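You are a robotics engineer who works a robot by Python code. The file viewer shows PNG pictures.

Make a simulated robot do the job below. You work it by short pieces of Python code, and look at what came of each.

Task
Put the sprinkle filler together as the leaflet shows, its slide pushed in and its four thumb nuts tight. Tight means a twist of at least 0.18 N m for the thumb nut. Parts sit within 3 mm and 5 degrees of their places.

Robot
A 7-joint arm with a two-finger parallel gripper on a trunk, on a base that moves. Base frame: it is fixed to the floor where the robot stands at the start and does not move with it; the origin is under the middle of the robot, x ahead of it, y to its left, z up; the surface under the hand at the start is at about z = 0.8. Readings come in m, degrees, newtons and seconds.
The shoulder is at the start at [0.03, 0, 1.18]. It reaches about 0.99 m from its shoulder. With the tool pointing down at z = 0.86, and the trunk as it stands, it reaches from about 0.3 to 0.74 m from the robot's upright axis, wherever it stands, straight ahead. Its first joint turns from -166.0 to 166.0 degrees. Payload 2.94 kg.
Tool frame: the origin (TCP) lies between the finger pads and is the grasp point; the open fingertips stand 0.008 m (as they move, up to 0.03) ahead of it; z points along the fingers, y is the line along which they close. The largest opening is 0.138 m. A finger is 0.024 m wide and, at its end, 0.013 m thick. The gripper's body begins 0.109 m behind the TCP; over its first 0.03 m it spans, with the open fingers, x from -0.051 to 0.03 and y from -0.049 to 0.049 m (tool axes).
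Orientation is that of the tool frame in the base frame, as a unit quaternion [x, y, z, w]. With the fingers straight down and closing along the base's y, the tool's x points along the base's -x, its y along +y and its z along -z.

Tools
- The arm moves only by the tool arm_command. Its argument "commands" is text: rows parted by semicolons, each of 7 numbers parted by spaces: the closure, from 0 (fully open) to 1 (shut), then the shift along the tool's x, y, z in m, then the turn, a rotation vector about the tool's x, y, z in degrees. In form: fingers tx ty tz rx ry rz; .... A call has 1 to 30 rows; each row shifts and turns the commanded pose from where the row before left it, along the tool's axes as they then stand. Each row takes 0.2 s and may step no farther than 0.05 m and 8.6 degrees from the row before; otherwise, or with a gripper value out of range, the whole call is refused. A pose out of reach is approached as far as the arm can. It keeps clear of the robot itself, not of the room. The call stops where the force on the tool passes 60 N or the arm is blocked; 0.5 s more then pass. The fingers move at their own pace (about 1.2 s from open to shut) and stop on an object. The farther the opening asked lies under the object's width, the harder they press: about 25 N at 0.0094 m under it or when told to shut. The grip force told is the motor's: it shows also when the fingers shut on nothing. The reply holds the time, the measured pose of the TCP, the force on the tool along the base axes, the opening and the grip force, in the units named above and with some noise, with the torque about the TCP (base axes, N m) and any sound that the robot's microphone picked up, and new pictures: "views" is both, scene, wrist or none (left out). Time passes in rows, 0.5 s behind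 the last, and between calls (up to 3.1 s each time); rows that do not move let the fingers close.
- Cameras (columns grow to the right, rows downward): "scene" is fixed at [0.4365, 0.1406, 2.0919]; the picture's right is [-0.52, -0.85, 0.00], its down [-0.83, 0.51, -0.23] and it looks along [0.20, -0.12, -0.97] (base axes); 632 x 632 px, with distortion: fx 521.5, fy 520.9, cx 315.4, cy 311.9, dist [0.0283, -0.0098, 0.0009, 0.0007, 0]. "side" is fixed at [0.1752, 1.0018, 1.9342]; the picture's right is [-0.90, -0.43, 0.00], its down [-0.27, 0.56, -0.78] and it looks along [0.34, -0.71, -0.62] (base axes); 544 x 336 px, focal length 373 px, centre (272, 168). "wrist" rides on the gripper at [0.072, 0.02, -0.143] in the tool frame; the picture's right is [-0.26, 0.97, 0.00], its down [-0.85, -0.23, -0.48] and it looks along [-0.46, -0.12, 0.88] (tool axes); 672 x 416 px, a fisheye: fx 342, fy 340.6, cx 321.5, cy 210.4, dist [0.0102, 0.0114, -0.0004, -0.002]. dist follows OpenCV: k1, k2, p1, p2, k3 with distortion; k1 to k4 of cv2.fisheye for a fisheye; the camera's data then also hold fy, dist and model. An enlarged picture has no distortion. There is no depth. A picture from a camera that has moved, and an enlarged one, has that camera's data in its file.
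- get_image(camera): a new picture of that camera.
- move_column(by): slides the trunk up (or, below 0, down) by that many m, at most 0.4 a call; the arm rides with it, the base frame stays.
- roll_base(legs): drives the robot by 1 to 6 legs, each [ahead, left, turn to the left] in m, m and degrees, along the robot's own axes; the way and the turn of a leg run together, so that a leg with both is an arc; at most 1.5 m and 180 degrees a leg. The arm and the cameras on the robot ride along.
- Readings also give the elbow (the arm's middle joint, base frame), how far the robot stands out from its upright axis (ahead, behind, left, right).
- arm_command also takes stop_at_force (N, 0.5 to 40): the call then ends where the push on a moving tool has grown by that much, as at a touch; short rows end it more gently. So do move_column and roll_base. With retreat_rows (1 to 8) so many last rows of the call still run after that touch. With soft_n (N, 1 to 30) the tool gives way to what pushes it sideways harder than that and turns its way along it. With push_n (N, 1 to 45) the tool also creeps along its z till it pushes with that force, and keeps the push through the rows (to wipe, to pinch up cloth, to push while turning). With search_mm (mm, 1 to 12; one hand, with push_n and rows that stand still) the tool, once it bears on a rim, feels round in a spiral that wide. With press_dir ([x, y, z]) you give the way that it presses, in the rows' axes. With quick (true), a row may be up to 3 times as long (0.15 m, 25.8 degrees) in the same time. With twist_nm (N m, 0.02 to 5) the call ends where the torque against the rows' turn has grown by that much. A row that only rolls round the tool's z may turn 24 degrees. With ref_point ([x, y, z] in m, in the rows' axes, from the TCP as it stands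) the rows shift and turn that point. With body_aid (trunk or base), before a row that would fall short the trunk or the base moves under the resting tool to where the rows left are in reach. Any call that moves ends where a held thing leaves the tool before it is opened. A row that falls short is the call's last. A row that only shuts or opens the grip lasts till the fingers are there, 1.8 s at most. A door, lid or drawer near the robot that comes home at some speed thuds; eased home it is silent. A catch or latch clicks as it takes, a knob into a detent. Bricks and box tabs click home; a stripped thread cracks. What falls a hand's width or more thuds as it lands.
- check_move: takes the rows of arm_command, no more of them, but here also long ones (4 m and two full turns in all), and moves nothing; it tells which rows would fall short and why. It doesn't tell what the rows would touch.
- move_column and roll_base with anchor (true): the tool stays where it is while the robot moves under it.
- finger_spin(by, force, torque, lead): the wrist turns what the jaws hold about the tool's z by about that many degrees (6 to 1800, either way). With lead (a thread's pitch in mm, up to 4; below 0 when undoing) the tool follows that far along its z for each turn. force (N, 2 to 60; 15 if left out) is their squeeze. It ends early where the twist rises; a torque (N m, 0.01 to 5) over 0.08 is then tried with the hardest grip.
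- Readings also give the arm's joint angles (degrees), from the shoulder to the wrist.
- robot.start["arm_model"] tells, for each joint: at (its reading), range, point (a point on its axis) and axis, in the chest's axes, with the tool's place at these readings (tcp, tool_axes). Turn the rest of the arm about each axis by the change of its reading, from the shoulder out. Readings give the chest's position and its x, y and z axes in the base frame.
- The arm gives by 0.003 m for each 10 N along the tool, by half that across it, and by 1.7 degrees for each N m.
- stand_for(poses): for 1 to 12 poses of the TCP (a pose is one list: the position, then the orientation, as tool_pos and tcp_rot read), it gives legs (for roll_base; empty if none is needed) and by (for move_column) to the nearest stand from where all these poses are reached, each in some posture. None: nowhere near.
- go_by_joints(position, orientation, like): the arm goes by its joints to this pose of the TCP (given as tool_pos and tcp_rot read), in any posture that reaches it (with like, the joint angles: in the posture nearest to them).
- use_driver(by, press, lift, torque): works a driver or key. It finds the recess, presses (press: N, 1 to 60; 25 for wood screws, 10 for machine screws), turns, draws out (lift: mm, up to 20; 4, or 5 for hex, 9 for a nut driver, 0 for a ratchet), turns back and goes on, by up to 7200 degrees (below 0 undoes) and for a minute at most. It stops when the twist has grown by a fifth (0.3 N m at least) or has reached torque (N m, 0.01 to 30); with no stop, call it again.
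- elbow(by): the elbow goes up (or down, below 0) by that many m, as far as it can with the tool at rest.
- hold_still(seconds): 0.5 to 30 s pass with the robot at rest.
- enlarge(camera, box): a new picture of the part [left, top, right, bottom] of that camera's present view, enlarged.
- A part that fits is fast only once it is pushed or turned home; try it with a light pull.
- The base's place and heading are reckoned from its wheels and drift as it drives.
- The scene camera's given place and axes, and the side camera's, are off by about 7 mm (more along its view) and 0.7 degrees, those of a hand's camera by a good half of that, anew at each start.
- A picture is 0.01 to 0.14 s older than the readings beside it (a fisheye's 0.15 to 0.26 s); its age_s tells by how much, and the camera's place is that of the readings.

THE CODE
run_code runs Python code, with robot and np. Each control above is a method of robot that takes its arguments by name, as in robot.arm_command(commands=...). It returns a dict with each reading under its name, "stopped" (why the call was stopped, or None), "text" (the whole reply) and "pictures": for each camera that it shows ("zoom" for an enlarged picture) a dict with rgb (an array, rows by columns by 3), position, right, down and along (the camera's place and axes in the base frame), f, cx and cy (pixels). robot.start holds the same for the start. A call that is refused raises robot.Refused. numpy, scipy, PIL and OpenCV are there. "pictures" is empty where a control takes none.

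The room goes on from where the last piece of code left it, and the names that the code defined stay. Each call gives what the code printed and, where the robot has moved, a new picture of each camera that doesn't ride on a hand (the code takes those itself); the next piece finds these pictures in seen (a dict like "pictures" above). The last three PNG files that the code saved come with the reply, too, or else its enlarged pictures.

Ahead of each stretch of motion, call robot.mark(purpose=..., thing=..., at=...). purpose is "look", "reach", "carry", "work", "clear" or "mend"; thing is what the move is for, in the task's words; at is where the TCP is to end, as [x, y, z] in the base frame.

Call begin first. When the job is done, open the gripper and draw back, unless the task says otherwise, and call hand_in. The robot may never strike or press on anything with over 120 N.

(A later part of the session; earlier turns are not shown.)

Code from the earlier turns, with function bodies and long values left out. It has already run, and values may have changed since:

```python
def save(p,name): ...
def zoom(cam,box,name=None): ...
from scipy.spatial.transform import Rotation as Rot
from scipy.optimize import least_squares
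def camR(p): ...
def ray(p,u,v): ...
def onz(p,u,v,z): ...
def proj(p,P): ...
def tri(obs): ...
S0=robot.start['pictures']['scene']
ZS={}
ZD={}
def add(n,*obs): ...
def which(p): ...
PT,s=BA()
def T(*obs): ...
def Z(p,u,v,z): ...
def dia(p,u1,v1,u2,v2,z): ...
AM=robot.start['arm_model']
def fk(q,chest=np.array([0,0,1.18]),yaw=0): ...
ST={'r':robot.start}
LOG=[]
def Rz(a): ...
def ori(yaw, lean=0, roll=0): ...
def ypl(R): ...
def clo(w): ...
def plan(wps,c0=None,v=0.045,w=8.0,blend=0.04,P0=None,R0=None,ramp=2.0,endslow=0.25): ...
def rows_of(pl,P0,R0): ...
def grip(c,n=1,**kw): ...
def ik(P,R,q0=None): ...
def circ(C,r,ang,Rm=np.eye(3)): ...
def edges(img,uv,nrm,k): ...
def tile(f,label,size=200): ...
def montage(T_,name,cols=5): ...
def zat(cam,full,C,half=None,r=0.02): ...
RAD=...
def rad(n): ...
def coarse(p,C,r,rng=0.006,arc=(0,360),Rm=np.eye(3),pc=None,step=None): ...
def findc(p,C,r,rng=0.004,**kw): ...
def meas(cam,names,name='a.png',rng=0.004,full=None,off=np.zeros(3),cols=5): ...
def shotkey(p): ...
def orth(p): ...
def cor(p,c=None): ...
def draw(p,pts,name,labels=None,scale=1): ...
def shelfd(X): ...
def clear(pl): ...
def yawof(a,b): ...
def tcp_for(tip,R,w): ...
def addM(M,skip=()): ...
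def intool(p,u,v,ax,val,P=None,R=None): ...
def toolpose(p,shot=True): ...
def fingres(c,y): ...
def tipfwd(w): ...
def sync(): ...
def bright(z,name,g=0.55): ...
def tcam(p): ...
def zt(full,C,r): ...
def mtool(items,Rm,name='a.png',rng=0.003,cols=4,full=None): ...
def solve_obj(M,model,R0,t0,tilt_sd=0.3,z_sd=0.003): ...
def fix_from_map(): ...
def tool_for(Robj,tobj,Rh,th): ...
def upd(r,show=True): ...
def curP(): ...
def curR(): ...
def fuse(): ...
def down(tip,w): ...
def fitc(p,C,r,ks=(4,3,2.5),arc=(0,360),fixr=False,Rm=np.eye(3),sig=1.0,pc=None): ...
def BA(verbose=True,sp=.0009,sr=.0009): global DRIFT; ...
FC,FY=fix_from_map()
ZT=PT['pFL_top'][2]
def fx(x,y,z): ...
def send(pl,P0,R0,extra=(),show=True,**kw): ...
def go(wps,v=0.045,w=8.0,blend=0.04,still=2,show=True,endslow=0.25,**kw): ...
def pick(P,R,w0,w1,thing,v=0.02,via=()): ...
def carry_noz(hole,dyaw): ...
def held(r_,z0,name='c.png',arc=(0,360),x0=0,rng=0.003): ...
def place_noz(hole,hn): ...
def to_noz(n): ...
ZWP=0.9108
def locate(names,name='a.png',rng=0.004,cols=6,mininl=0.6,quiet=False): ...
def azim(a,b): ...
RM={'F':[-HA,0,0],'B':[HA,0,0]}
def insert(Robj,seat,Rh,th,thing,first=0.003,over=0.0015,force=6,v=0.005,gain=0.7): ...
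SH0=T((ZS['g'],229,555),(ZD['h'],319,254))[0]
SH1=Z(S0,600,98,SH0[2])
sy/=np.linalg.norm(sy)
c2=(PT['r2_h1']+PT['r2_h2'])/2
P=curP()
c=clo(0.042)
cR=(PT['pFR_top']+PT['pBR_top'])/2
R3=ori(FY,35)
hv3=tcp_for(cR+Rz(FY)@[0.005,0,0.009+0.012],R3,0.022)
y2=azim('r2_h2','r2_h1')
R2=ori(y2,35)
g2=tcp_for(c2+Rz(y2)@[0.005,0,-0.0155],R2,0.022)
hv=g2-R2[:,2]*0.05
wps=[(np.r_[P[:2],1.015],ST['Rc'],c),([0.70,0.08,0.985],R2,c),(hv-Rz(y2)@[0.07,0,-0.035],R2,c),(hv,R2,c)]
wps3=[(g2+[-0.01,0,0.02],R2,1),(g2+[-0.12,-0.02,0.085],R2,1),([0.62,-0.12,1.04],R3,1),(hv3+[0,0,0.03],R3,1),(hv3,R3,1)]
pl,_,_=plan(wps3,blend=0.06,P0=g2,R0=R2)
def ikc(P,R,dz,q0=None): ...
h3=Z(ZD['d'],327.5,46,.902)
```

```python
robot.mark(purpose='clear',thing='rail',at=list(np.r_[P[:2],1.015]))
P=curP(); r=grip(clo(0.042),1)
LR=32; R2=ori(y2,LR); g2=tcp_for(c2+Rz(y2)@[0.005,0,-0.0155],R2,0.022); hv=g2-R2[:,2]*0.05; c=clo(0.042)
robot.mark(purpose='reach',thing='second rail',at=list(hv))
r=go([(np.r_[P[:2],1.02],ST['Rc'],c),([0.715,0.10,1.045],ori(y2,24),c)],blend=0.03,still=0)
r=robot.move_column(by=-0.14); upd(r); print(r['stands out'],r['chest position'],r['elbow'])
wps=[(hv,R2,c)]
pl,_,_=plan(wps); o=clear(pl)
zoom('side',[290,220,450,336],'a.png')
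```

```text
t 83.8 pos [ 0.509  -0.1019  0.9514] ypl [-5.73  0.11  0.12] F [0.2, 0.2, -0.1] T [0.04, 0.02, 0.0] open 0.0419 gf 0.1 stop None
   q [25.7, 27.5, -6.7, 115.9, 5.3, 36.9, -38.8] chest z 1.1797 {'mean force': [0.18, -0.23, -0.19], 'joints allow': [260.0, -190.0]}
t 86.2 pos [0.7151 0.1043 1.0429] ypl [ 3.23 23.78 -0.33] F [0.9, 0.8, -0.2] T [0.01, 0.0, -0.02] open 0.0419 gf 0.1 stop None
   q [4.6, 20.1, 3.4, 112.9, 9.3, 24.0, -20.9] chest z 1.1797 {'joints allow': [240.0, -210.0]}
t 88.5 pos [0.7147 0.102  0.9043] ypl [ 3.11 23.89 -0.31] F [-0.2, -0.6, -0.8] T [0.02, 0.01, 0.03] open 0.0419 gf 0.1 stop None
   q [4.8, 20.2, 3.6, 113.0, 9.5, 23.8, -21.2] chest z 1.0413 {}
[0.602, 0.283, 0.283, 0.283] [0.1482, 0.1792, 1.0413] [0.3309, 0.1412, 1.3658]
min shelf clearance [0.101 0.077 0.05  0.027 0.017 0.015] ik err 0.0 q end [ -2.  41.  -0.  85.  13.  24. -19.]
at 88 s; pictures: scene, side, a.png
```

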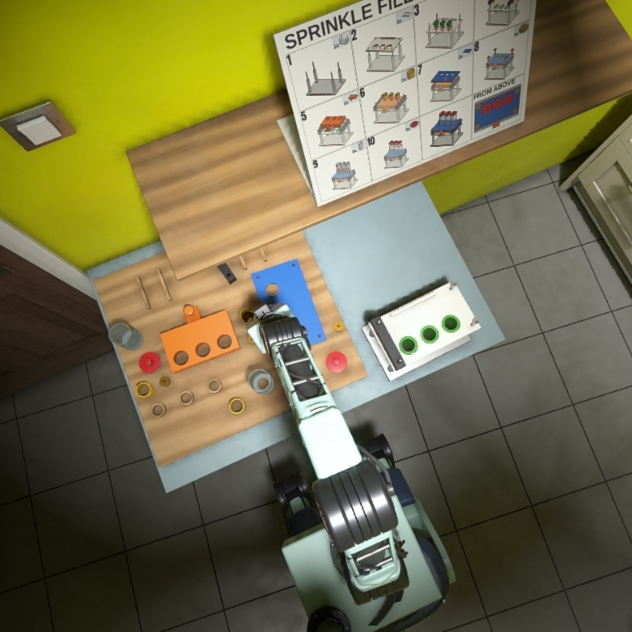

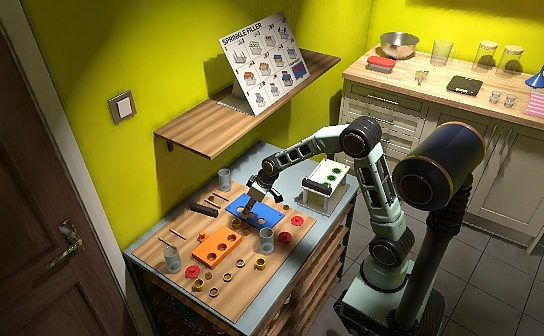

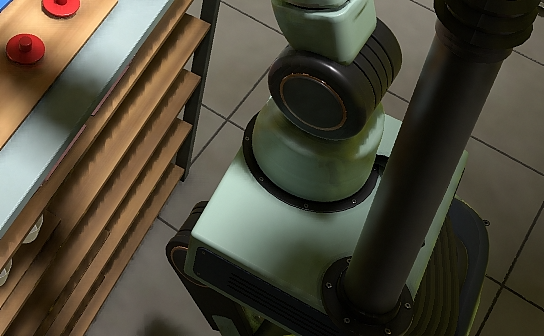

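```python
hv=g2+Rz(y2)@[-0.06,0,0.026]
wps=[(hv,R2,c)]
pl,_,_=plan(wps); o=clear(pl)
robot.mark(purpose='reach',thing='second rail',at=list(hv))
r=go(wps,v=0.035)
save(robot.get_image(camera='wrist')['pictures']['wrist'],'b.png')
M=locate(['r2_h1','r2_h2','b_h1','b_h2','nutD','b_m1'])
zoom('side',[170,110,330,230],'c.png')
```

```text
min shelf clearance [0.104 0.088 0.07  0.055 0.049 0.047] ik err 0.0 q end [ -2.  37.   0.  94.  17.  18. -25.]
t 90.1 pos [0.8517 0.1202 0.872 ] ypl [ 2.99 32.05 -0.02] F [-0.1, 0.4, -0.2] T [-0.04, 0.0, -0.01] open 0.0419 gf 0.0 stop None
   q [1.2, 37.7, 4.0, 93.3, 9.7, 17.7, -18.6] chest z 1.0413 {'mean force': [0.1, 0.13, 0.13], 'joints allow': [230.0, -210.0]}
r2_h1 d(mm) [ 2.5 -1.6] dia 8.0 inl 0.71
r2_h2 d(mm) [ 5.6 -1.6] dia 8.1 inl 1.00
b_h1 d(mm) [ 1.6 -2. ] dia 8.3 inl 0.99
b_h2 d(mm) [ 0.8 -2.6] dia 8.1 inl 0.99
nutD d(mm) [-1.6 -4.5] dia 7.8 inl 0.49
b_m1 d(mm) [ 0.9 -1.8] dia 34.8 inl 0.93
  located with ['r2_h1', 'r2_h2', 'b_h1', 'b_h2', 'b_m1'] shift [-0.2  1.2 -1.6] rot [-0.04  0.06  0.07] res [0.8 2.2 0.3 0.9 0.9] -> [0.8507 0.121  0.8704] [ 3.   31.96 -0.05]
at 90 s; pictures: scene, side, b.png, a.png, c.png
```

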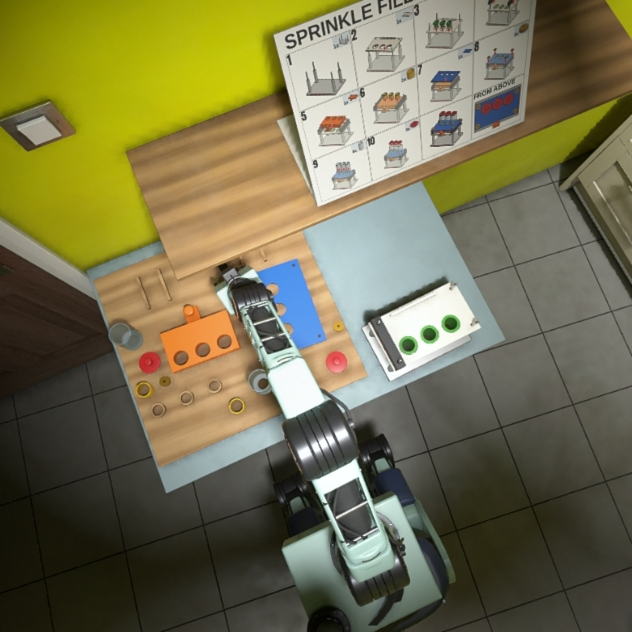

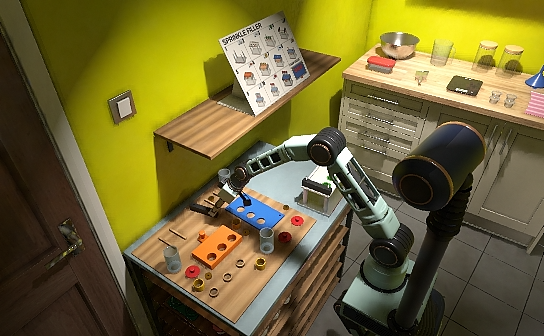

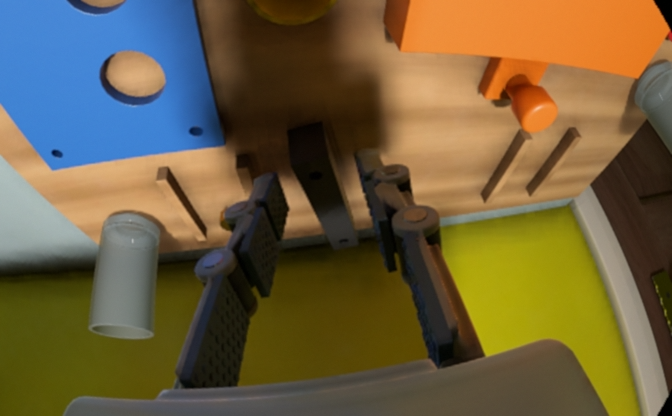

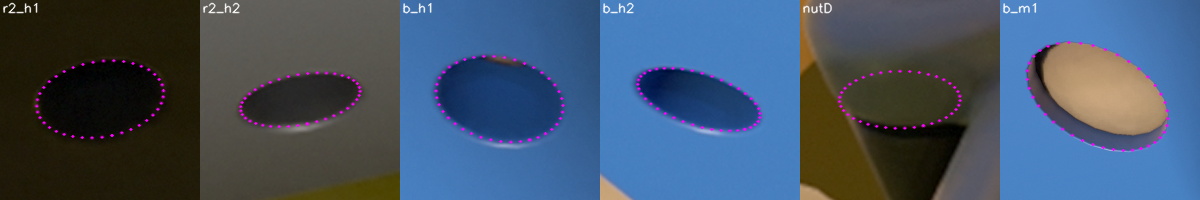

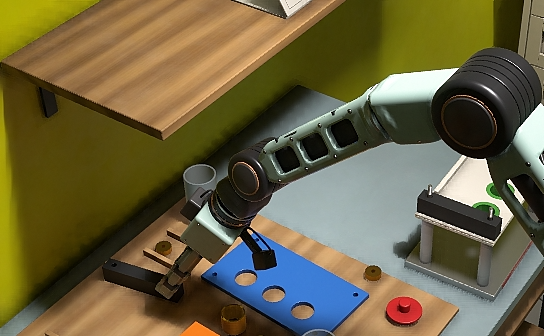

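```python
ZH3=zoom('wrist',[60,195,210,345]); PH3=(curP(),curR())
r=pick(g2,R2,0.042,0.005,'second rail')
assert 0.018<r['opening']<0.025
fuse(); Rg=curR(); Rr0=Rg.T@Rz(y2); tr0=R2.T@(c2-g2)
Mr=mtool({n:(Rr0@np.array(RM[n])+tr0,.004) for n in RM},Rr0,name='c.png',rng=0.004,cols=2)
Rr,tr=solve_obj(Mr,RM,Rr0,tr0,z_sd=0.001,tilt_sd=0.15); print(tr,ypl(Rr.T))
c=ST['c']; hv3,R3=tool_for(Rz(FY),np.r_[cR[:2],ZT+0.009+0.0275],Rr,tr); P=curP()
wps3=[(P+[-0.02,0,0.02],R2,c),(P+[-0.13,-0.02,0.075],R2,c),([0.62,-0.12,1.04],R3,c),(hv3+[0,0,0.03],R3,c),(hv3,R3,c)]
pl,_,_=plan(wps3,blend=0.05); o=clear(pl)
assert min(x[0] for x in o)>0.025
robot.mark(purpose='carry',thing='second rail',at=list(hv3))
r=go(wps3,blend=0.05)
save(robot.get_image(camera='wrist')['pictures']['wrist'],'b.png')
```

```text
t 92.7 pos [0.9116 0.1186 0.8466] ypl [ 2.95 31.94  0.11] F [-0.3, -0.2, 0.6] T [-0.02, 0.0, 0.02] open 0.0221 gf 24.8 stop None
   q [-1.0, 48.2, 2.2, 78.0, 8.8, 22.6, -16.7] chest z 1.0412 {'mean force': [0.06, 0.03, 0.08], 'joints allow': [220.0, -200.0]}
F d(mm) [-1.7  0. ] dia 7.9 inl 0.83
B d(mm) [-2.1  0.1] dia 7.6 inl 1.00
  solve: shift mm [-1.4  -0.03 -0.3 ] rot deg [-0.    0.02  0.04] res mm 0.01
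[-0.0026 -0.      0.0136] [-0.1425 31.9647  0.0726]
min shelf clearance [0.032 0.031 0.044 0.068 0.081 0.083 0.092 0.1   0.107 0.118 0.135 0.155
 0.177 0.199 0.222 0.243 0.25  0.252] ik err 0.0 q end [ 62.  20.   0.  97.  36.  54. -84.]
t 96.8 pos [ 0.4777 -0.2949  1.0064] ypl [-5.75 31.86  0.09] F [-0.2, -0.2, -0.4] T [0.02, -0.02, 0.01] open 0.0221 gf 24.7 stop None
   q [62.7, 20.0, 0.5, 97.2, 36.0, 54.1, -84.4] chest z 1.0412 {'mean force': [0.02, -0.11, -0.79], 'joints allow': [270.0, -90.0]}
at 97 s; pictures: scene, side, c.png, b.png
```

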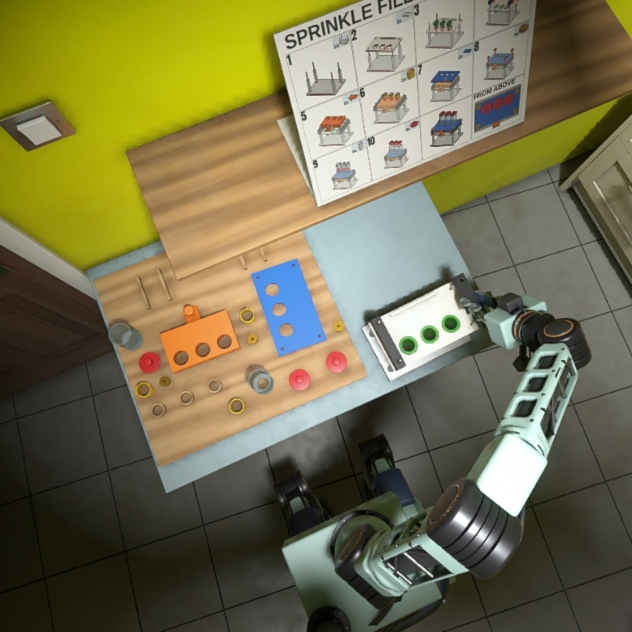

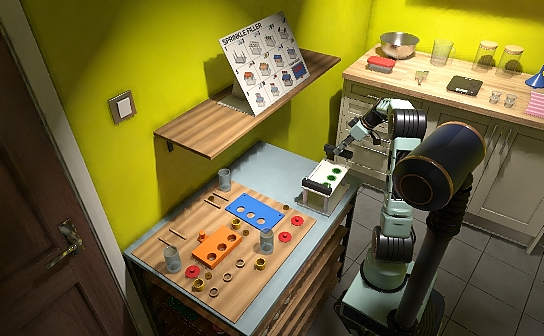

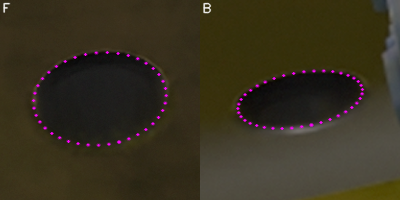

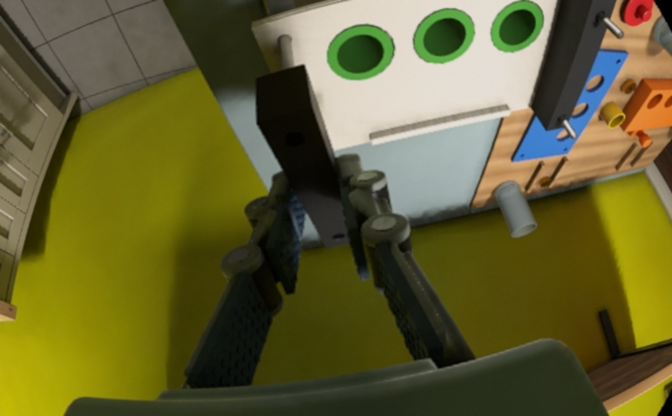

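```python
RAD={'in_':.015,**RAD}
for n in 'LMR': PT['in_'+n]=PT['w_n'+n].copy()
Ms=meas('scene',['in_L','in_M','in_R','pFL_top','pBL_top'],rng=0.002,name='b.png',cols=5)
for n in ['in_L','in_M','in_R']: PT[n]=Ms[n]['C']
RAD['in_']=np.mean([Ms['in_'+n]['r'] for n in 'LMR'])
M=locate(['in_L','in_M','in_R','pFL_top','pBL_top','bushA'])
Mr=mtool({n:(Rr@np.array(RM[n])+tr,.004) for n in RM},Rr,name='c.png',rng=0.003,cols=2)
Rr,tr=solve_obj(Mr,RM,Rr,tr,z_sd=0.001,tilt_sd=0.15); print(tr,ypl(Rr.T))
for n,m in(('F','pFR_top'),('B','pBR_top')): print(n,curP()+curR()@(Rr@np.array(RM[n])+tr)-PT[m])
```

```text
in_L d(mm) [ 1.4 -0.2] dia 29.9 inl 1.00
in_M d(mm) [1.4 0.1] dia 29.9 inl 1.00
in_R d(mm) [ 1.5 -0.7] dia 29.9 inl 1.00
pFL_top d(mm) [0.1 0.2] dia 4.2 inl 1.00
pBL_top d(mm) [0.2 0.1] dia 4.2 inl 0.93
in_L d(mm) [0.1 0.1] dia 29.9 inl 1.00
in_M d(mm) [0.2 0.3] dia 29.9 inl 1.00
in_R d(mm) [0.1 0.4] dia 29.9 inl 1.00
pFL_top d(mm) [ 0.  -0.1] dia 3.9 inl 0.89
pBL_top d(mm) [ 0.1 -0.1] dia 3.9 inl 1.00
bushA d(mm) [-1.7 -2.4] dia 35.0 inl 0.71
  located with ['in_L', 'in_M', 'in_R', 'pFL_top', 'pBL_top', 'bushA'] shift [-0.4 -0.5  0.2] rot [ 0.06 -0.04  0.04] res [0.1 0.3 0.3 0.3 0.7 1.4] -> [ 0.4774 -0.2945  1.0069] [-5.76 31.87  0.22]
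F d(mm) [-0.1  0.1] dia 7.8 inl 0.90
B d(mm) [-0.2  0. ] dia 7.9 inl 1.00
  solve: shift mm [ 0.04  0.03 -0.12] rot deg [ 0.    0.01 -0.06] res mm 0.0
[-0.0026 -0.      0.0138] [-0.081  31.9714  0.0726]
F [-0.0047 -0.0004  0.0355]
B [-0.0048 -0.0002  0.0353]
at 97 s; pictures: b.png, a.png, c.png
```

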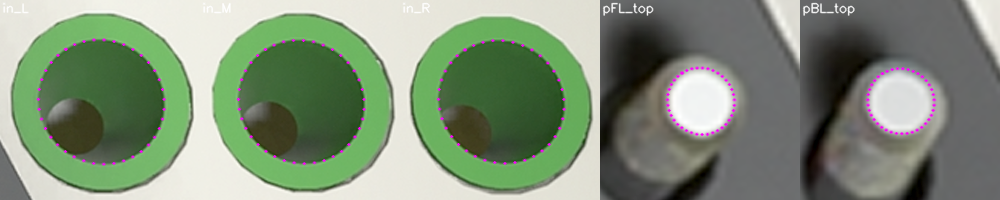

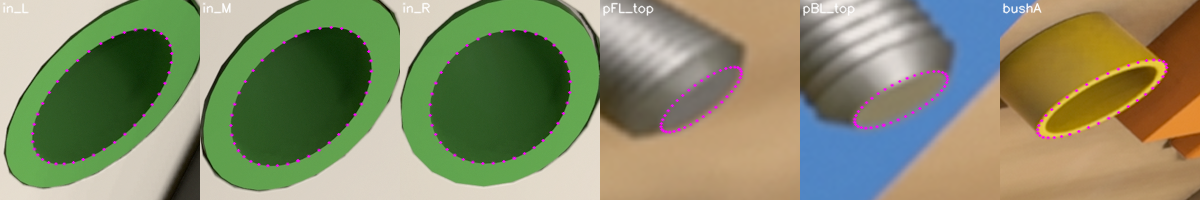

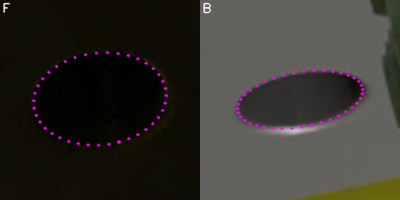

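```python
r,Pb=insert(Rz(FY),np.r_[cR[:2],ZWP+0.0275],Rr,tr,'second rail',first=0.001)
save(robot.get_image(camera='wrist')['pictures']['wrist'],'b.png')
ZS['sl']=zoom('scene',[150,285,260,395],'a.png')
ZD['sl']=zoom('side',[182,222,252,272],'c.png')
```

```text
correction mm [  4.7   0.4 -58.3] deg [-0.13 -0.09 -0.04]
t 98.4 pos [ 0.4851 -0.2944  1.0003] ypl [-5.42 32.2  -0.22] F [0.2, -0.8, 0.5] T [0.02, -0.1, 0.03] open 0.0221 gf 25.1 stop stopped in row 6: the force on the tool changed by as much as was asked; the commanded pose now lies on the row's line, as far along as the tool got
   q [62.5, 20.5, 0.9, 97.8, 36.9, 52.6, -85.1] chest z 1.0411 {'joints allow': [270.0, -160.0], 'stopped in r': "the force on the tool changed by as much as was asked; the commanded pose now lies on the row's line, as far along as the tool got"}
  seat [ 0.4821 -0.2942  0.9486] short by mm 51.7
at 98 s; pictures: scene, side, b.png, a.png, c.png
```

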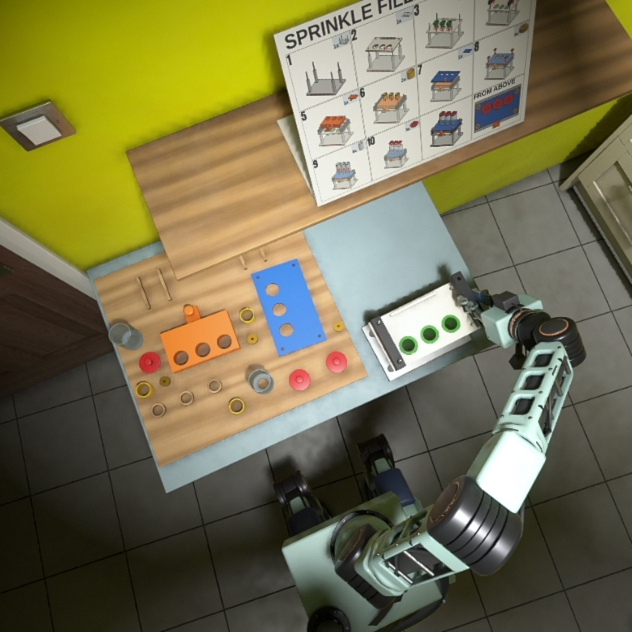

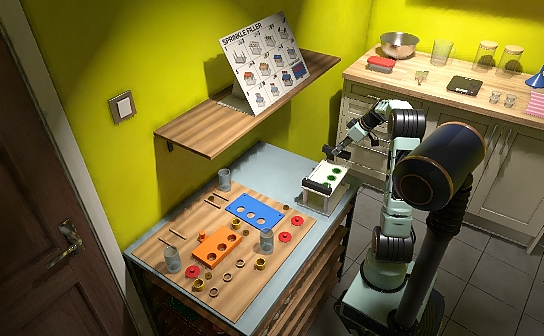

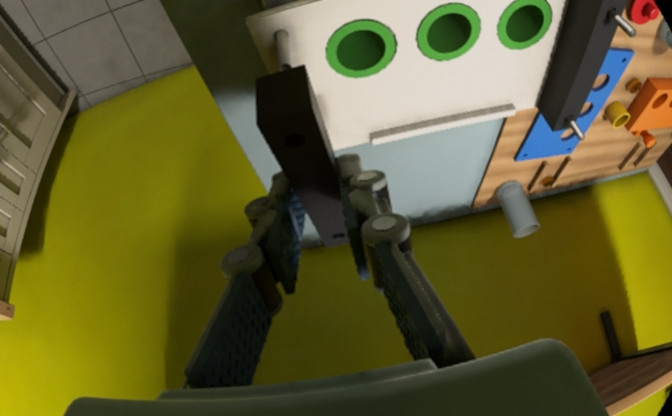

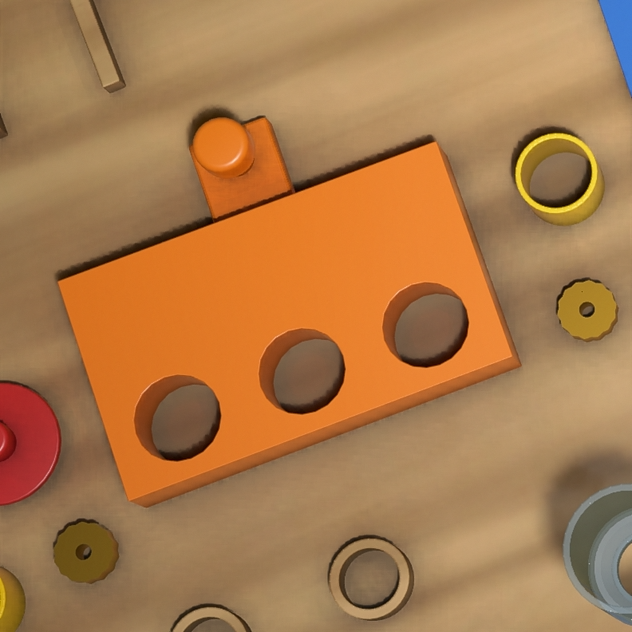

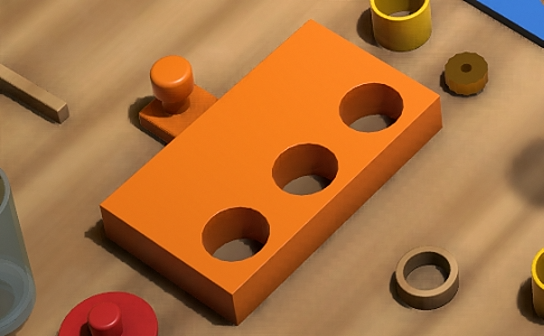

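```python
M=locate(['in_L','in_M','in_R','pFL_top','pBL_top'])
Mr=mtool({n:(Rr@np.array(RM[n])+tr,.004) for n in RM},Rr,name='c.png',rng=0.003,cols=2)
Rr,tr=solve_obj(Mr,RM,Rr,tr,z_sd=0.001,tilt_sd=0.15); print(tr,ypl(Rr.T))
for n,m in(('F','pFR_top'),('B','pBR_top')): print(n,curP()+curR()@(Rr@np.array(RM[n])+tr)-PT[m])
for l in LOG[-12:]:
    ch=np.array(l['chest position']); ax=np.array(l['chest axes']); yaw=np.degrees(np.arctan2(ax[0][1],ax[0][0]))
    p,r_,_=fk(l['joint angles'],ch,yaw); print(l['tool_pos'],((p-l['tool_pos'])*1000).round(1),ypl(r_).round(2),ypl(Rot.from_quat(l['tcp_rot']).as_matrix()).round(2),ch,round(yaw,2))
```

```text
in_L d(mm) [0.9 1.1] dia 30.0 inl 1.00
in_M d(mm) [1.  1.1] dia 30.1 inl 1.00
in_R d(mm) [1.  0.9] dia 30.0 inl 1.00
pFL_top d(mm) [1.  1.4] dia 3.9 inl 0.90
pBL_top d(mm) [1.5 1.4] dia 3.9 inl 0.93
  located with ['in_L', 'in_M', 'in_R', 'pFL_top', 'pBL_top'] shift [-0.6 -0.8 -0.4] rot [-0.  0.  0.] res [0.2 0.3 0.3 0.2 0.3] -> [ 0.4846 -0.2946  1.0001] [-5.54 32.24 -0.17]
F d(mm) [ 0.7 -0.1] dia 7.8 inl 0.88
B d(mm) [-0.6  0.1] dia 7.8 inl 1.00
  solve: shift mm [ 1.65 -0.26 -1.  ] rot deg [-0.    0.06  0.08] res mm 0.02
[-0.0035 -0.0003  0.0155] [-0.1656 32.03    0.0728]
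F [ 0.0043 -0.0011  0.0276]
B [ 0.0041 -0.0007  0.0279]
[0.4837, -0.1415, 0.9426] [-1.2 -1.   0.2] [-15.49  -0.1   -0.14] [-15.63  -0.11  -0.02] [0.1463 0.1792 1.1797] -8.48
[0.5884, 0.3691, 0.8954] [-0.2 -0.3  0.6] [-79.63  -0.05   0.09] [-79.77  -0.07   0.09] [0.1463 0.1792 1.1797] -8.48
[0.5906, 0.3693, 0.8471] [-1.4 -0.4  0.1] [-79.69  -0.08  -0.02] [-79.77  -0.16   0.01] [0.1463 0.1792 1.1797] -8.48
[0.5112, -0.1031, 1.0099] [-1.1 -0.2 -0.9] [-5.68  0.09  0.04] [-5.62  0.11  0.01] [0.1463 0.1791 1.1797] -8.48
[0.509, -0.1019, 0.9514] [-0.4  0.1  0.4] [-5.57  0.04  0.08] [-5.73  0.11  0.12] [0.1464 0.1792 1.1797] -8.48
[0.509, -0.1019, 0.9514] [-0.5  0.1  0.4] [-5.57  0.04  0.08] [-5.73  0.11  0.12] [0.1463 0.1792 1.1797] -8.48
[0.7151, 0.1043, 1.0429] [-1.  -2.1  0.8] [ 3.13 23.82 -0.39] [ 3.23 23.78 -0.33] [0.1464 0.1793 1.1797] -8.48
[0.7147, 0.102, 0.9043] [ 1.1  0.4 -0.1] [ 3.19 23.86 -0.31] [ 3.11 23.89 -0.31] [0.1482 0.1792 1.0413] -8.48
[0.8517, 0.1202, 0.872] [ 0.1 -1.  -0.6] [ 2.98 32.05 -0.01] [ 2.99 32.05 -0.02] [0.148  0.1792 1.0413] -8.48
[0.9116, 0.1186, 0.8466] [-0.1  0.7 -0.9] [ 3.05 31.85  0.  ] [ 2.95 31.94  0.11] [0.1481 0.1792 1.0412] -8.48
[0.4777, -0.2949, 1.0064] [1.7 0.4 0.7] [-5.7  31.84  0.05] [-5.75 31.86  0.09] [0.1481 0.1792 1.0412] -8.48
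[0.4851, -0.2944, 1.0003] [ 0.5 -0.1  0.4] [-5.59 32.36 -0.23] [-5.42 32.2  -0.22] [0.1481 0.1792 1.0411] -8.48
at 98 s; pictures: a.png, c.png
```

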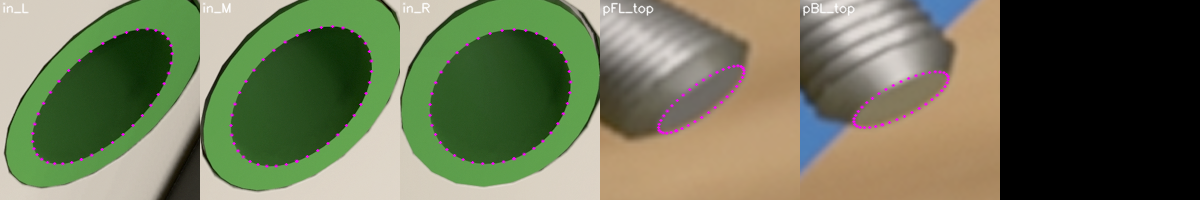

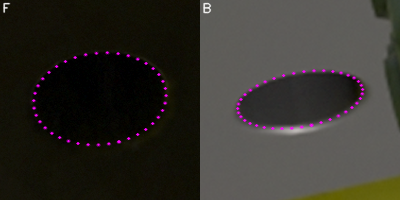

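```python
PT['r2_B']=PT['pBR_top']+[0.003,0,0.0278]
Ms=meas('scene',['r2_B','pFL_top','pBL_top'],rng=0.003,name='a.png',cols=3)
print(Ms['r2_B']['C']-PT['pBR_top'])
zoom('scene',[430,260,500,330],'b.png'); zoom('side',[315,135,365,170],'c.png')
```

```text
r2_B d(mm) [ 0.1 -0.4] dia 8.2 inl 1.00
pFL_top d(mm) [0.1 0.2] dia 4.2 inl 1.00
pBL_top d(mm) [0.2 0.1] dia 4.2 inl 0.96
[ 0.0031 -0.0004  0.0278]
at 98 s; pictures: a.png, b.png, c.png
```

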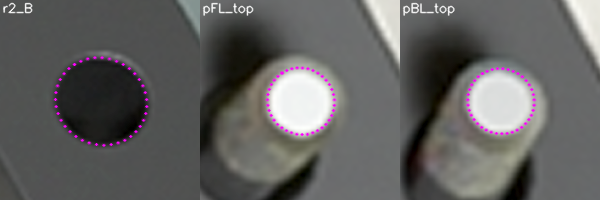

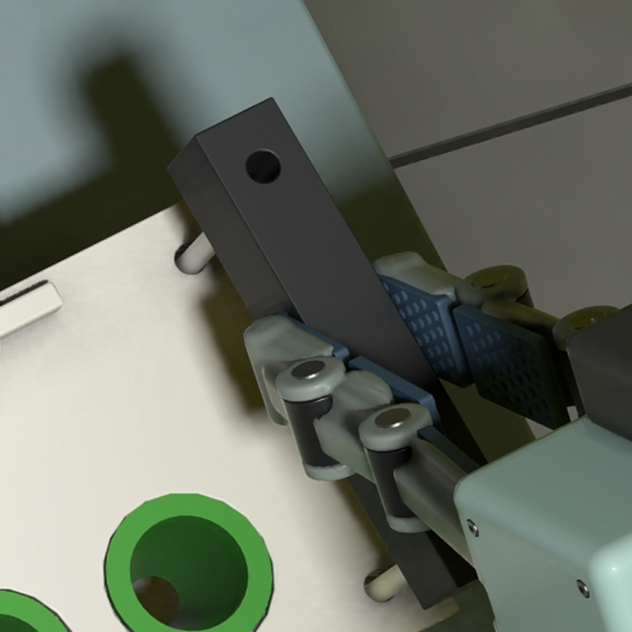

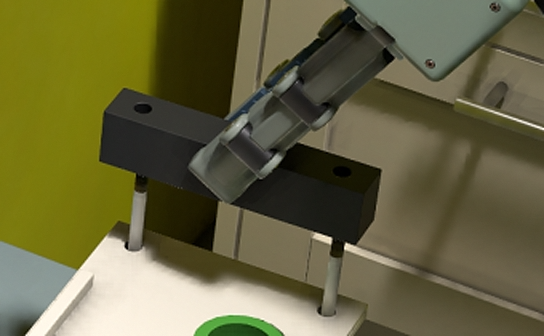

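```python
P=curP(); c=ST['c']; Rc=ST['Rc']
Pb=np.r_[P[0]-0.0026,P[1]+0.0005,0.9486]
robot.mark(purpose='mend',thing='second rail',at=list(Pb))
pl=[(P+[-0.0009,0.0002,0.0005],Rc,c),(P+[-0.0018,0.0004,0.0005],Rc,c),(P+[-0.0026,0.0005,0.0005],Rc,c),(P+[-0.0026,0.0005,-0.001],Rc,c)]
pl+=[(np.r_[Pb[:2],z],Rc,c) for z in np.linspace(P[2]-0.004,Pb[2]-0.0015,11)]
r=send(pl,P,Rc,stop_at_force=6); print(Pb)
zoom('side',[315,140,365,175],'c.png')
```

```text
t 102.2 pos [ 0.4816 -0.2947  0.9506] ypl [-5.55 32.2  -0.19] F [0.1, 0.4, 0.5] T [0.0, -0.05, 0.0] open 0.0221 gf 24.8 stop stopped in row 15: the force on the tool changed by as much as was asked; the commanded pose now lies on the row's line, as far along as the tool got
   q [63.7, 24.0, 2.1, 101.5, 40.1, 46.9, -90.8] chest z 1.0412 {'joints allow': [280.0, -160.0], 'stopped in r': "the force on the tool changed by as much as was asked; the commanded pose now lies on the row's line, as far along as the tool got"}
[ 0.482  -0.2941  0.9486]
at 102 s; pictures: scene, side, c.png
```

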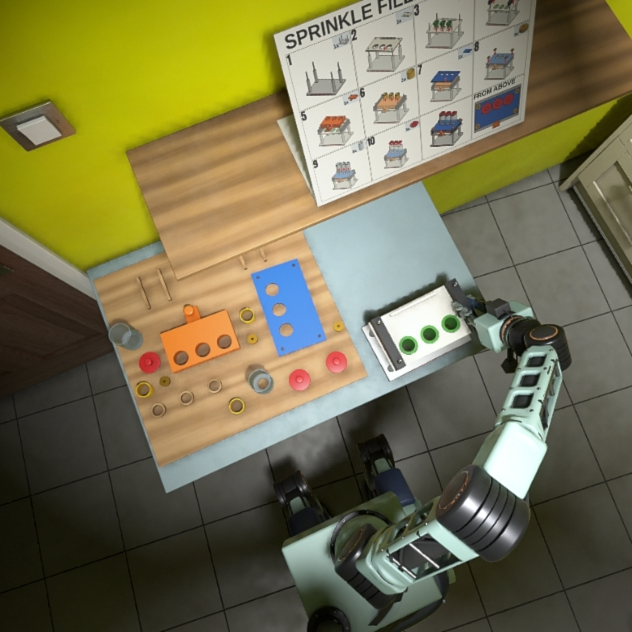

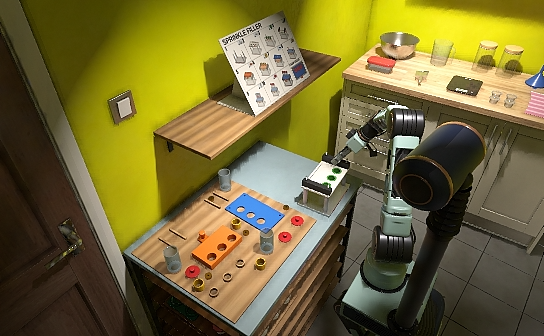

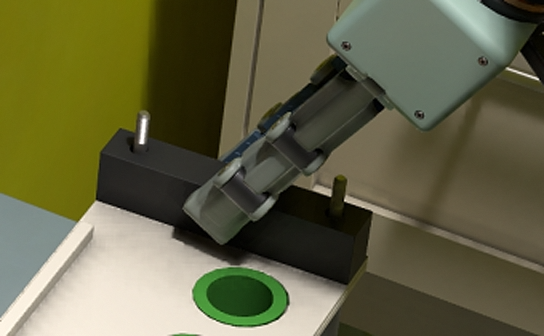

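```python
ys=yawof('s_m1','s_m3'); cS=np.mean([PT['s_c%d'%i] for i in (1,2,3,4)],0); RS=Rz(ys); print(ys,cS)
for n in ['s_c1','s_c2','s_c3','s_c4','s_m1','s_m2','s_m3','s_knob']: print(n,RS.T@(PT[n]-cS))
print('tab',RS.T@(Z(ZS['sl'],265,116,0.815)-cS),RS.T@(Z(ZS['sl'],212,219,0.815)-cS),RS.T@(Z(ZS['sl'],292,191,0.815)-cS))
Rg=ori(ys+90); gS=down(cS+RS@[0,0.034,-0.016],0.1); hv=gS+[0,0,0.04]; c=clo(0.118)
P=curP()
wps=[(P+[-0.015,0,0.065],ST['Rc'],clo(0.042)),([0.58,0.0,1.03],ori(35,8),c),([0.69,0.30,0.975],Rg,c),(hv+[0,0,0.02],Rg,c),(hv,Rg,c)]
pl,_,_=plan(wps,blend=0.07,R0=ST['Rc']); o=clear(pl); print(gS)
```

```text
-11.281439839550165 [0.7668 0.2625 0.8344]
s_c1 [ 0.0501  0.085  -0.    ]
s_c2 [ 0.05   -0.0848  0.    ]
s_c3 [-0.0501 -0.0851 -0.    ]
s_c4 [-0.05    0.0849 -0.    ]
s_m1 [-0.0241  0.0554  0.    ]
s_m2 [-0.024   0.0001  0.    ]
s_m3 [-0.0241 -0.0548  0.    ]
s_knob [0.0775 0.0003 0.0139]
tab [ 0.093  -0.0169 -0.0194] [ 0.0575  0.0188 -0.0194] [ 0.0569 -0.0175 -0.0194]
min shelf clearance [0.268 0.265 0.251 0.23  0.209 0.188 0.168 0.149 0.132 0.116 0.105 0.096
 0.086 0.077 0.077 0.074 0.071 0.056 0.04  0.038 0.04 ] ik err 0.0 q end [-20.  45.  -0.  71.   0.  64. -67.]
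[0.7734 0.2959 0.84  ]
at 102 s; pictures: none, as the robot has not moved
```

```python
robot.mark(purpose='clear',thing='second rail',at=list(wps[0][0]))
r=grip(clo(0.042),1)
robot.mark(purpose='reach',thing='slide',at=list(hv))
r=go(wps,blend=0.07)
save(robot.get_image(camera='wrist')['pictures']['wrist'],'b.png')
M=locate(['s_m1','s_m2','s_m3','bushA','nutB','b_m2'])
```

```text
t 102.8 pos [ 0.4816 -0.2946  0.9506] ypl [-5.69 32.45 -0.13] F [-0.6, 0.0, -0.3] T [0.03, -0.04, -0.02] open 0.042 gf 0.1 stop None
   q [63.7, 24.0, 2.1, 101.6, 40.1, 46.9, -90.8] chest z 1.0412 {'mean force': [0.24, 0.03, 0.04], 'joints allow': [280.0, -160.0]}
t 107.4 pos [0.7771 0.2966 0.8805] ypl [78.64 -0.09  0.07] F [-0.7, -0.1, 0.7] T [0.0, 0.0, 0.02] open 0.1183 gf 0.0 stop None
   q [-4.9, 48.1, 26.9, 69.5, -21.5, 67.3, -54.9] chest z 1.0409 {'mean force': [-0.37, 0.15, -0.5], 'joints allow': [260.0, -130.0]}
s_m1 d(mm) [-0.4 -1.7] dia 36.4 inl 0.78
s_m2 d(mm) [-0.5 -1.3] dia 36.2 inl 0.82
s_m3 d(mm) [-0.3 -1.7] dia 36.3 inl 0.47
Traceback (most recent call last):
  File "code51", line 5, in locate
    M=mtool(items,R0.T,name=name,rng=rng,cols=cols,full=full)
  File "code37", line 14, in mtool
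    C,r=np.array(it[0]),it[1]; z=zt(full,C,r+rng); f=findc(z,C,r,rng,Rm=Rm,pc=tcam(z),arc=it[2] if len(it)>2 else (0,360)); out[n]=f
                                 ~~^^^^^^^^^^^^^^
  File "code37", line 8, in zt
    return zoom('wrist',[int(round(x)) for x in b])
  File "code2", line 3, in zoom
    r=robot.enlarge(camera=cam,box=box); p=r['pictures']['zoom']
Refused: -30 is not a number from 0 to 416
at 107 s; pictures: scene, side, b.png
```

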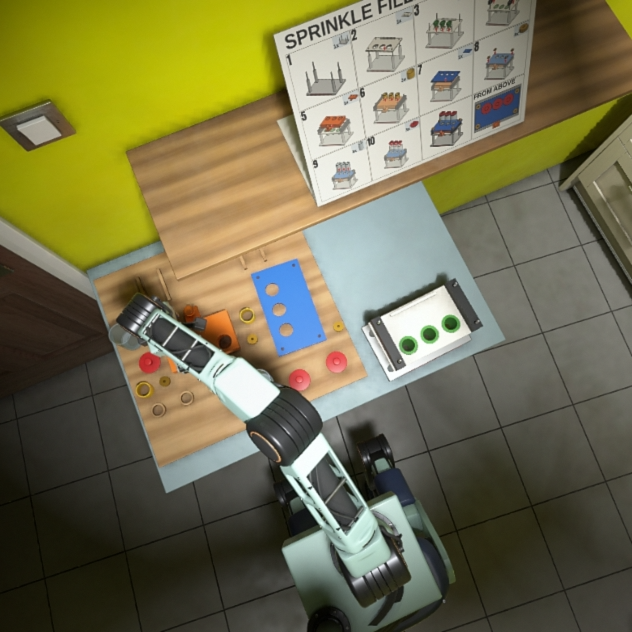

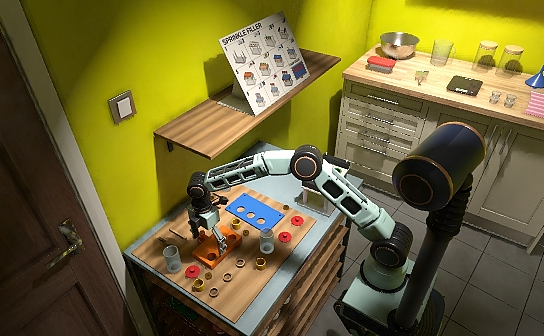

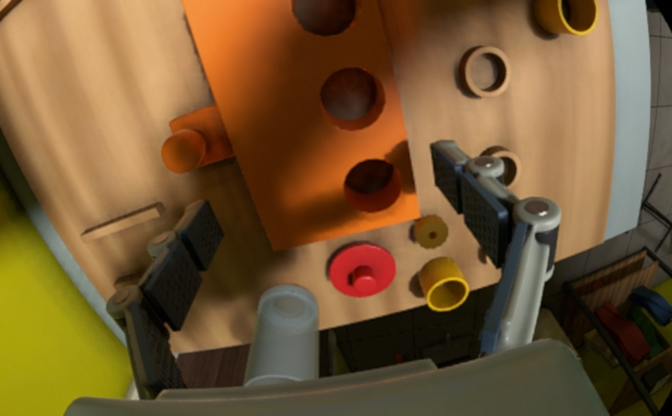

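```python
_locate=locate
def locate(names,**kw):
    full=fuse(); P0,R0=ST['est']; pc=tcam(full); ok=[]
    for n in names:
        u,v=proj(pc,R0.T@(PT[n]-P0))[0]
        if 15<u<657 and 12<v<345: ok.append(n)
    return _locate(ok,**kw)
M=locate(['s_m1','s_m2','nutC','bushB','bushC'])
ZH1=zoom('wrist',[225,270,355,400],'b.png'); PH1=(curP(),curR())
r=pick(gS,Rg,0.118,0.08,'slide')
save(robot.get_image(camera='wrist')['pictures']['wrist'],'c.png')
```

```text
s_m1 d(mm) [-0.4 -1.7] dia 36.4 inl 0.79
s_m2 d(mm) [-0.5 -1.3] dia 36.2 inl 0.81
nutC d(mm) [ 0.1 -2.1] dia 6.7 inl 1.00
bushB d(mm) [-0.  -2.3] dia 35.1 inl 0.71
  located with ['s_m1', 's_m2', 'nutC', 'bushB'] shift [0.3 1.2 1.1] rot [0.01 0.01 0.04] res [0.5 0.7 0.8 0.4] -> [0.7779 0.2976 0.8815] [78.61 -0.08  0.04]
t 109.9 pos [0.772  0.2944 0.8404] ypl [78.55  0.09 -0.07] F [0.2, -0.9, 1.2] T [-0.19, 0.08, -0.03] open 0.1 gf 25.3 stop None
   q [-4.9, 49.9, 25.9, 73.3, -22.3, 61.7, -53.7] chest z 1.0409 {'mean force': [0.34, -0.14, 0.37], 'joints allow': [260.0, -130.0]}
at 110 s; pictures: scene, side, a.png, b.png, c.png
```

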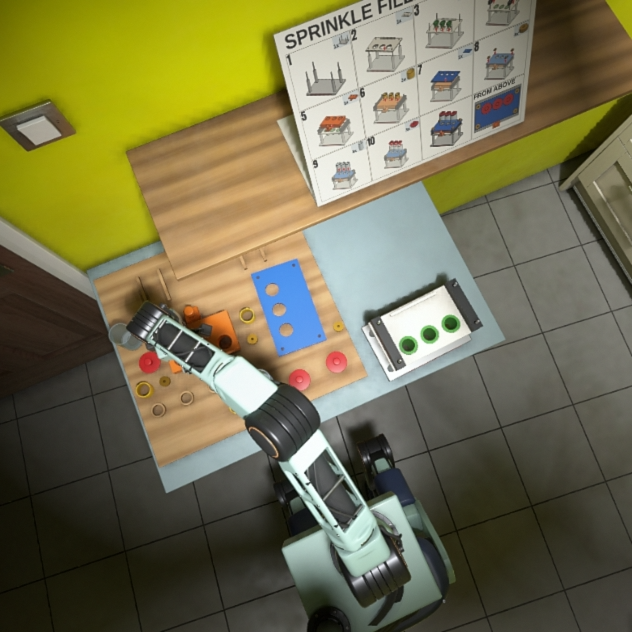

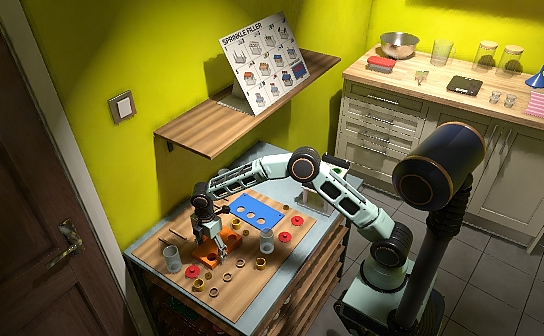

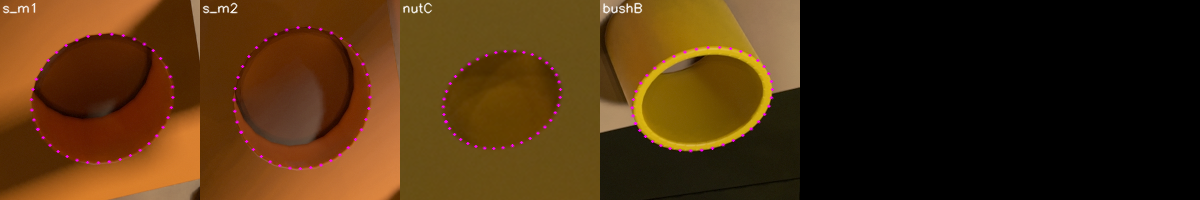

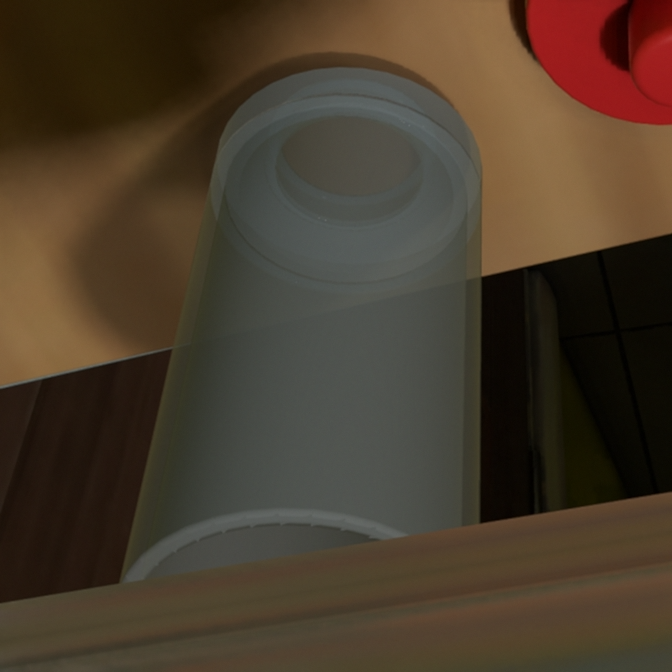

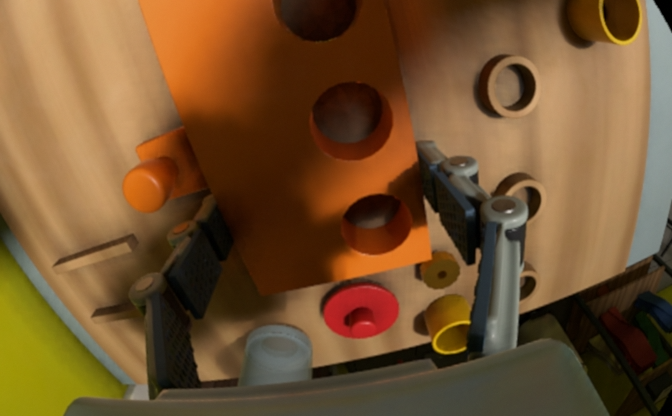

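```python
fuse()
SM={'m1':[-0.0241,0.0551,0],'m2':[-0.0241,0,0],'m3':[-0.0241,-0.0551,0]}
Rs0=Rg.T@RS; ts0=Rg.T@(cS-gS)
Msl=mtool({n:(Rs0@np.array(SM[n])+ts0,.01815) for n in('m1','m2')},Rs0,name='c.png',rng=0.003,cols=2)
Rs,ts=solve_obj(Msl,SM,Rs0,ts0,z_sd=0.001,tilt_sd=0.15); print(ts)
c=ST['c']; P=curP()
hv,Rt=tool_for(Rz(FY+180),fx(-0.002,0,ZWP+0.0275+0.008+0.0265),Rs,ts); print(hv,ypl(Rt))
wps=[(P+[-0.005,0,0.06],Rg,c),([0.70,0.28,0.975],ori(70),c),([0.60,0.08,1.01],ori(0),c),([0.53,-0.14,1.025],ori(-75),c),(np.r_[hv[:2],1.02],Rt,c),(hv,Rt,c)]
pl,_,_=plan(wps,blend=0.05,R0=ST['Rc'],w=8.4); print(len(pl)); o=clear(pl)
assert min(x[0] for x in o)>0.025
robot.mark(purpose='carry',thing='slide',at=list(hv))
r=go(wps,blend=0.05,w=8.4)
save(robot.get_image(camera='wrist')['pictures']['wrist'],'b.png')
```

```text
m1 d(mm) [-0.1 -0.2] dia 36.6 inl 0.86
m2 d(mm) [ 0.3 -0.5] dia 36.6 inl 0.81
  solve: shift mm [ 0.31 -0.46  0.57] rot deg [0.02 0.01 0.38] res mm 0.02
[ 0.0345 -0.0003  0.005 ]
[ 0.4958 -0.2324  0.9778] [-96.032   -0.0209  -0.0055]
27
min shelf clearance [0.047 0.038 0.04  0.053 0.06  0.061 0.053 0.056 0.063 0.072 0.083 0.096
 0.108 0.12  0.119 0.118 0.118 0.12  0.123 0.127 0.133 0.141 0.151 0.165
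 0.178 0.179 0.179] ik err 0.0 q end [44. 25. -0. 88.  0. 67. 44.]
t 115.8 pos [ 0.4961 -0.2323  0.9759] ypl [-95.84   0.17  -0.15] F [0.2, -0.6, -1.5] T [-0.06, -0.04, -0.03] open 0.1 gf 25.2 stop None
   q [35.0, 25.2, -11.3, 88.3, 4.9, 67.0, 40.2] chest z 1.0417 {'mean force': [0.04, -0.13, -1.57], 'joints allow': [170.0, -260.0]}
at 116 s; pictures: scene, side, c.png, b.png
```

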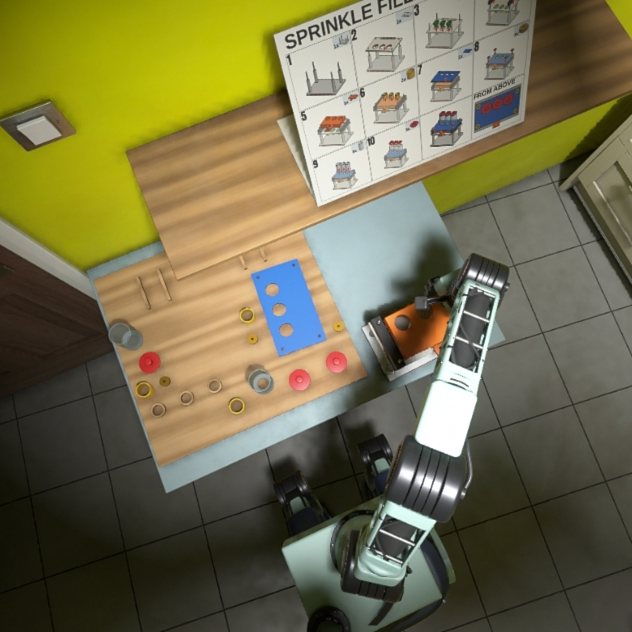

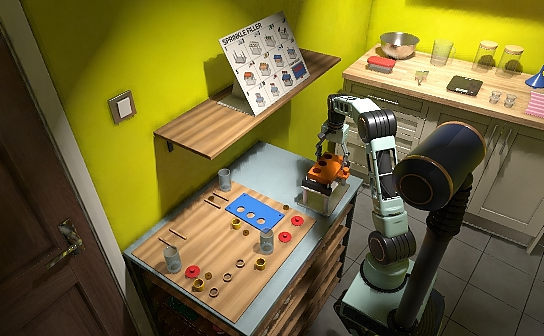

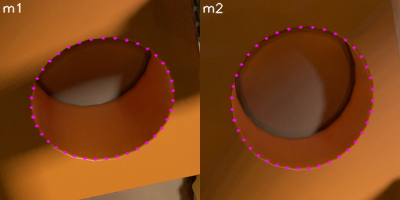

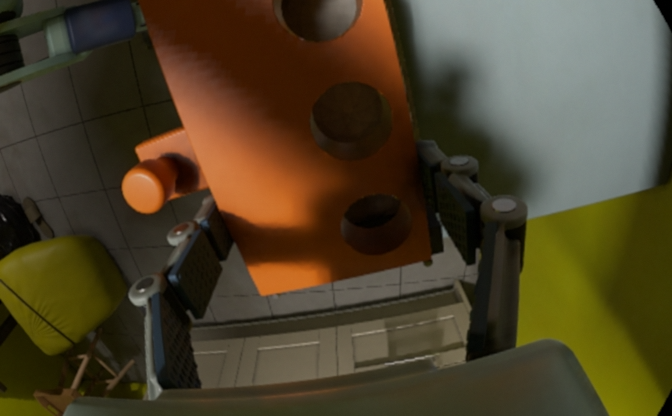

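```python
fuse(); P,R=curP(),curR(); print(P,ypl(R))
PT['s_mX']=P+R@(Rs@np.array(SM['m3'])+ts)
def tofx(X): return Rz(FY).T@(np.array(X)-[FC[0],FC[1],0])
Ms=meas('scene',['s_mX','pFL_top','pBL_top'],rng=0.003,name=None or 'a.png',cols=3); print(tofx(Ms['s_mX']['C']))
za=zoom('scene',[360,300,440,380],'b.png'); zb=zoom('side',[295,148,355,198],'c.png')
```

```text
[ 0.4966 -0.2317  0.976 ] [-95.9698   0.163   -0.1766]
s_mX d(mm) [-0.2 -0.7] dia 36.4 inl 0.99
pFL_top d(mm) [1.3 3.4] dia 3.1 inl 0.76
pBL_top d(mm) [0.2 0.2] dia 4.1 inl 0.90
[0.0226 0.0552 0.9706]
at 116 s; pictures: a.png, b.png, c.png
```

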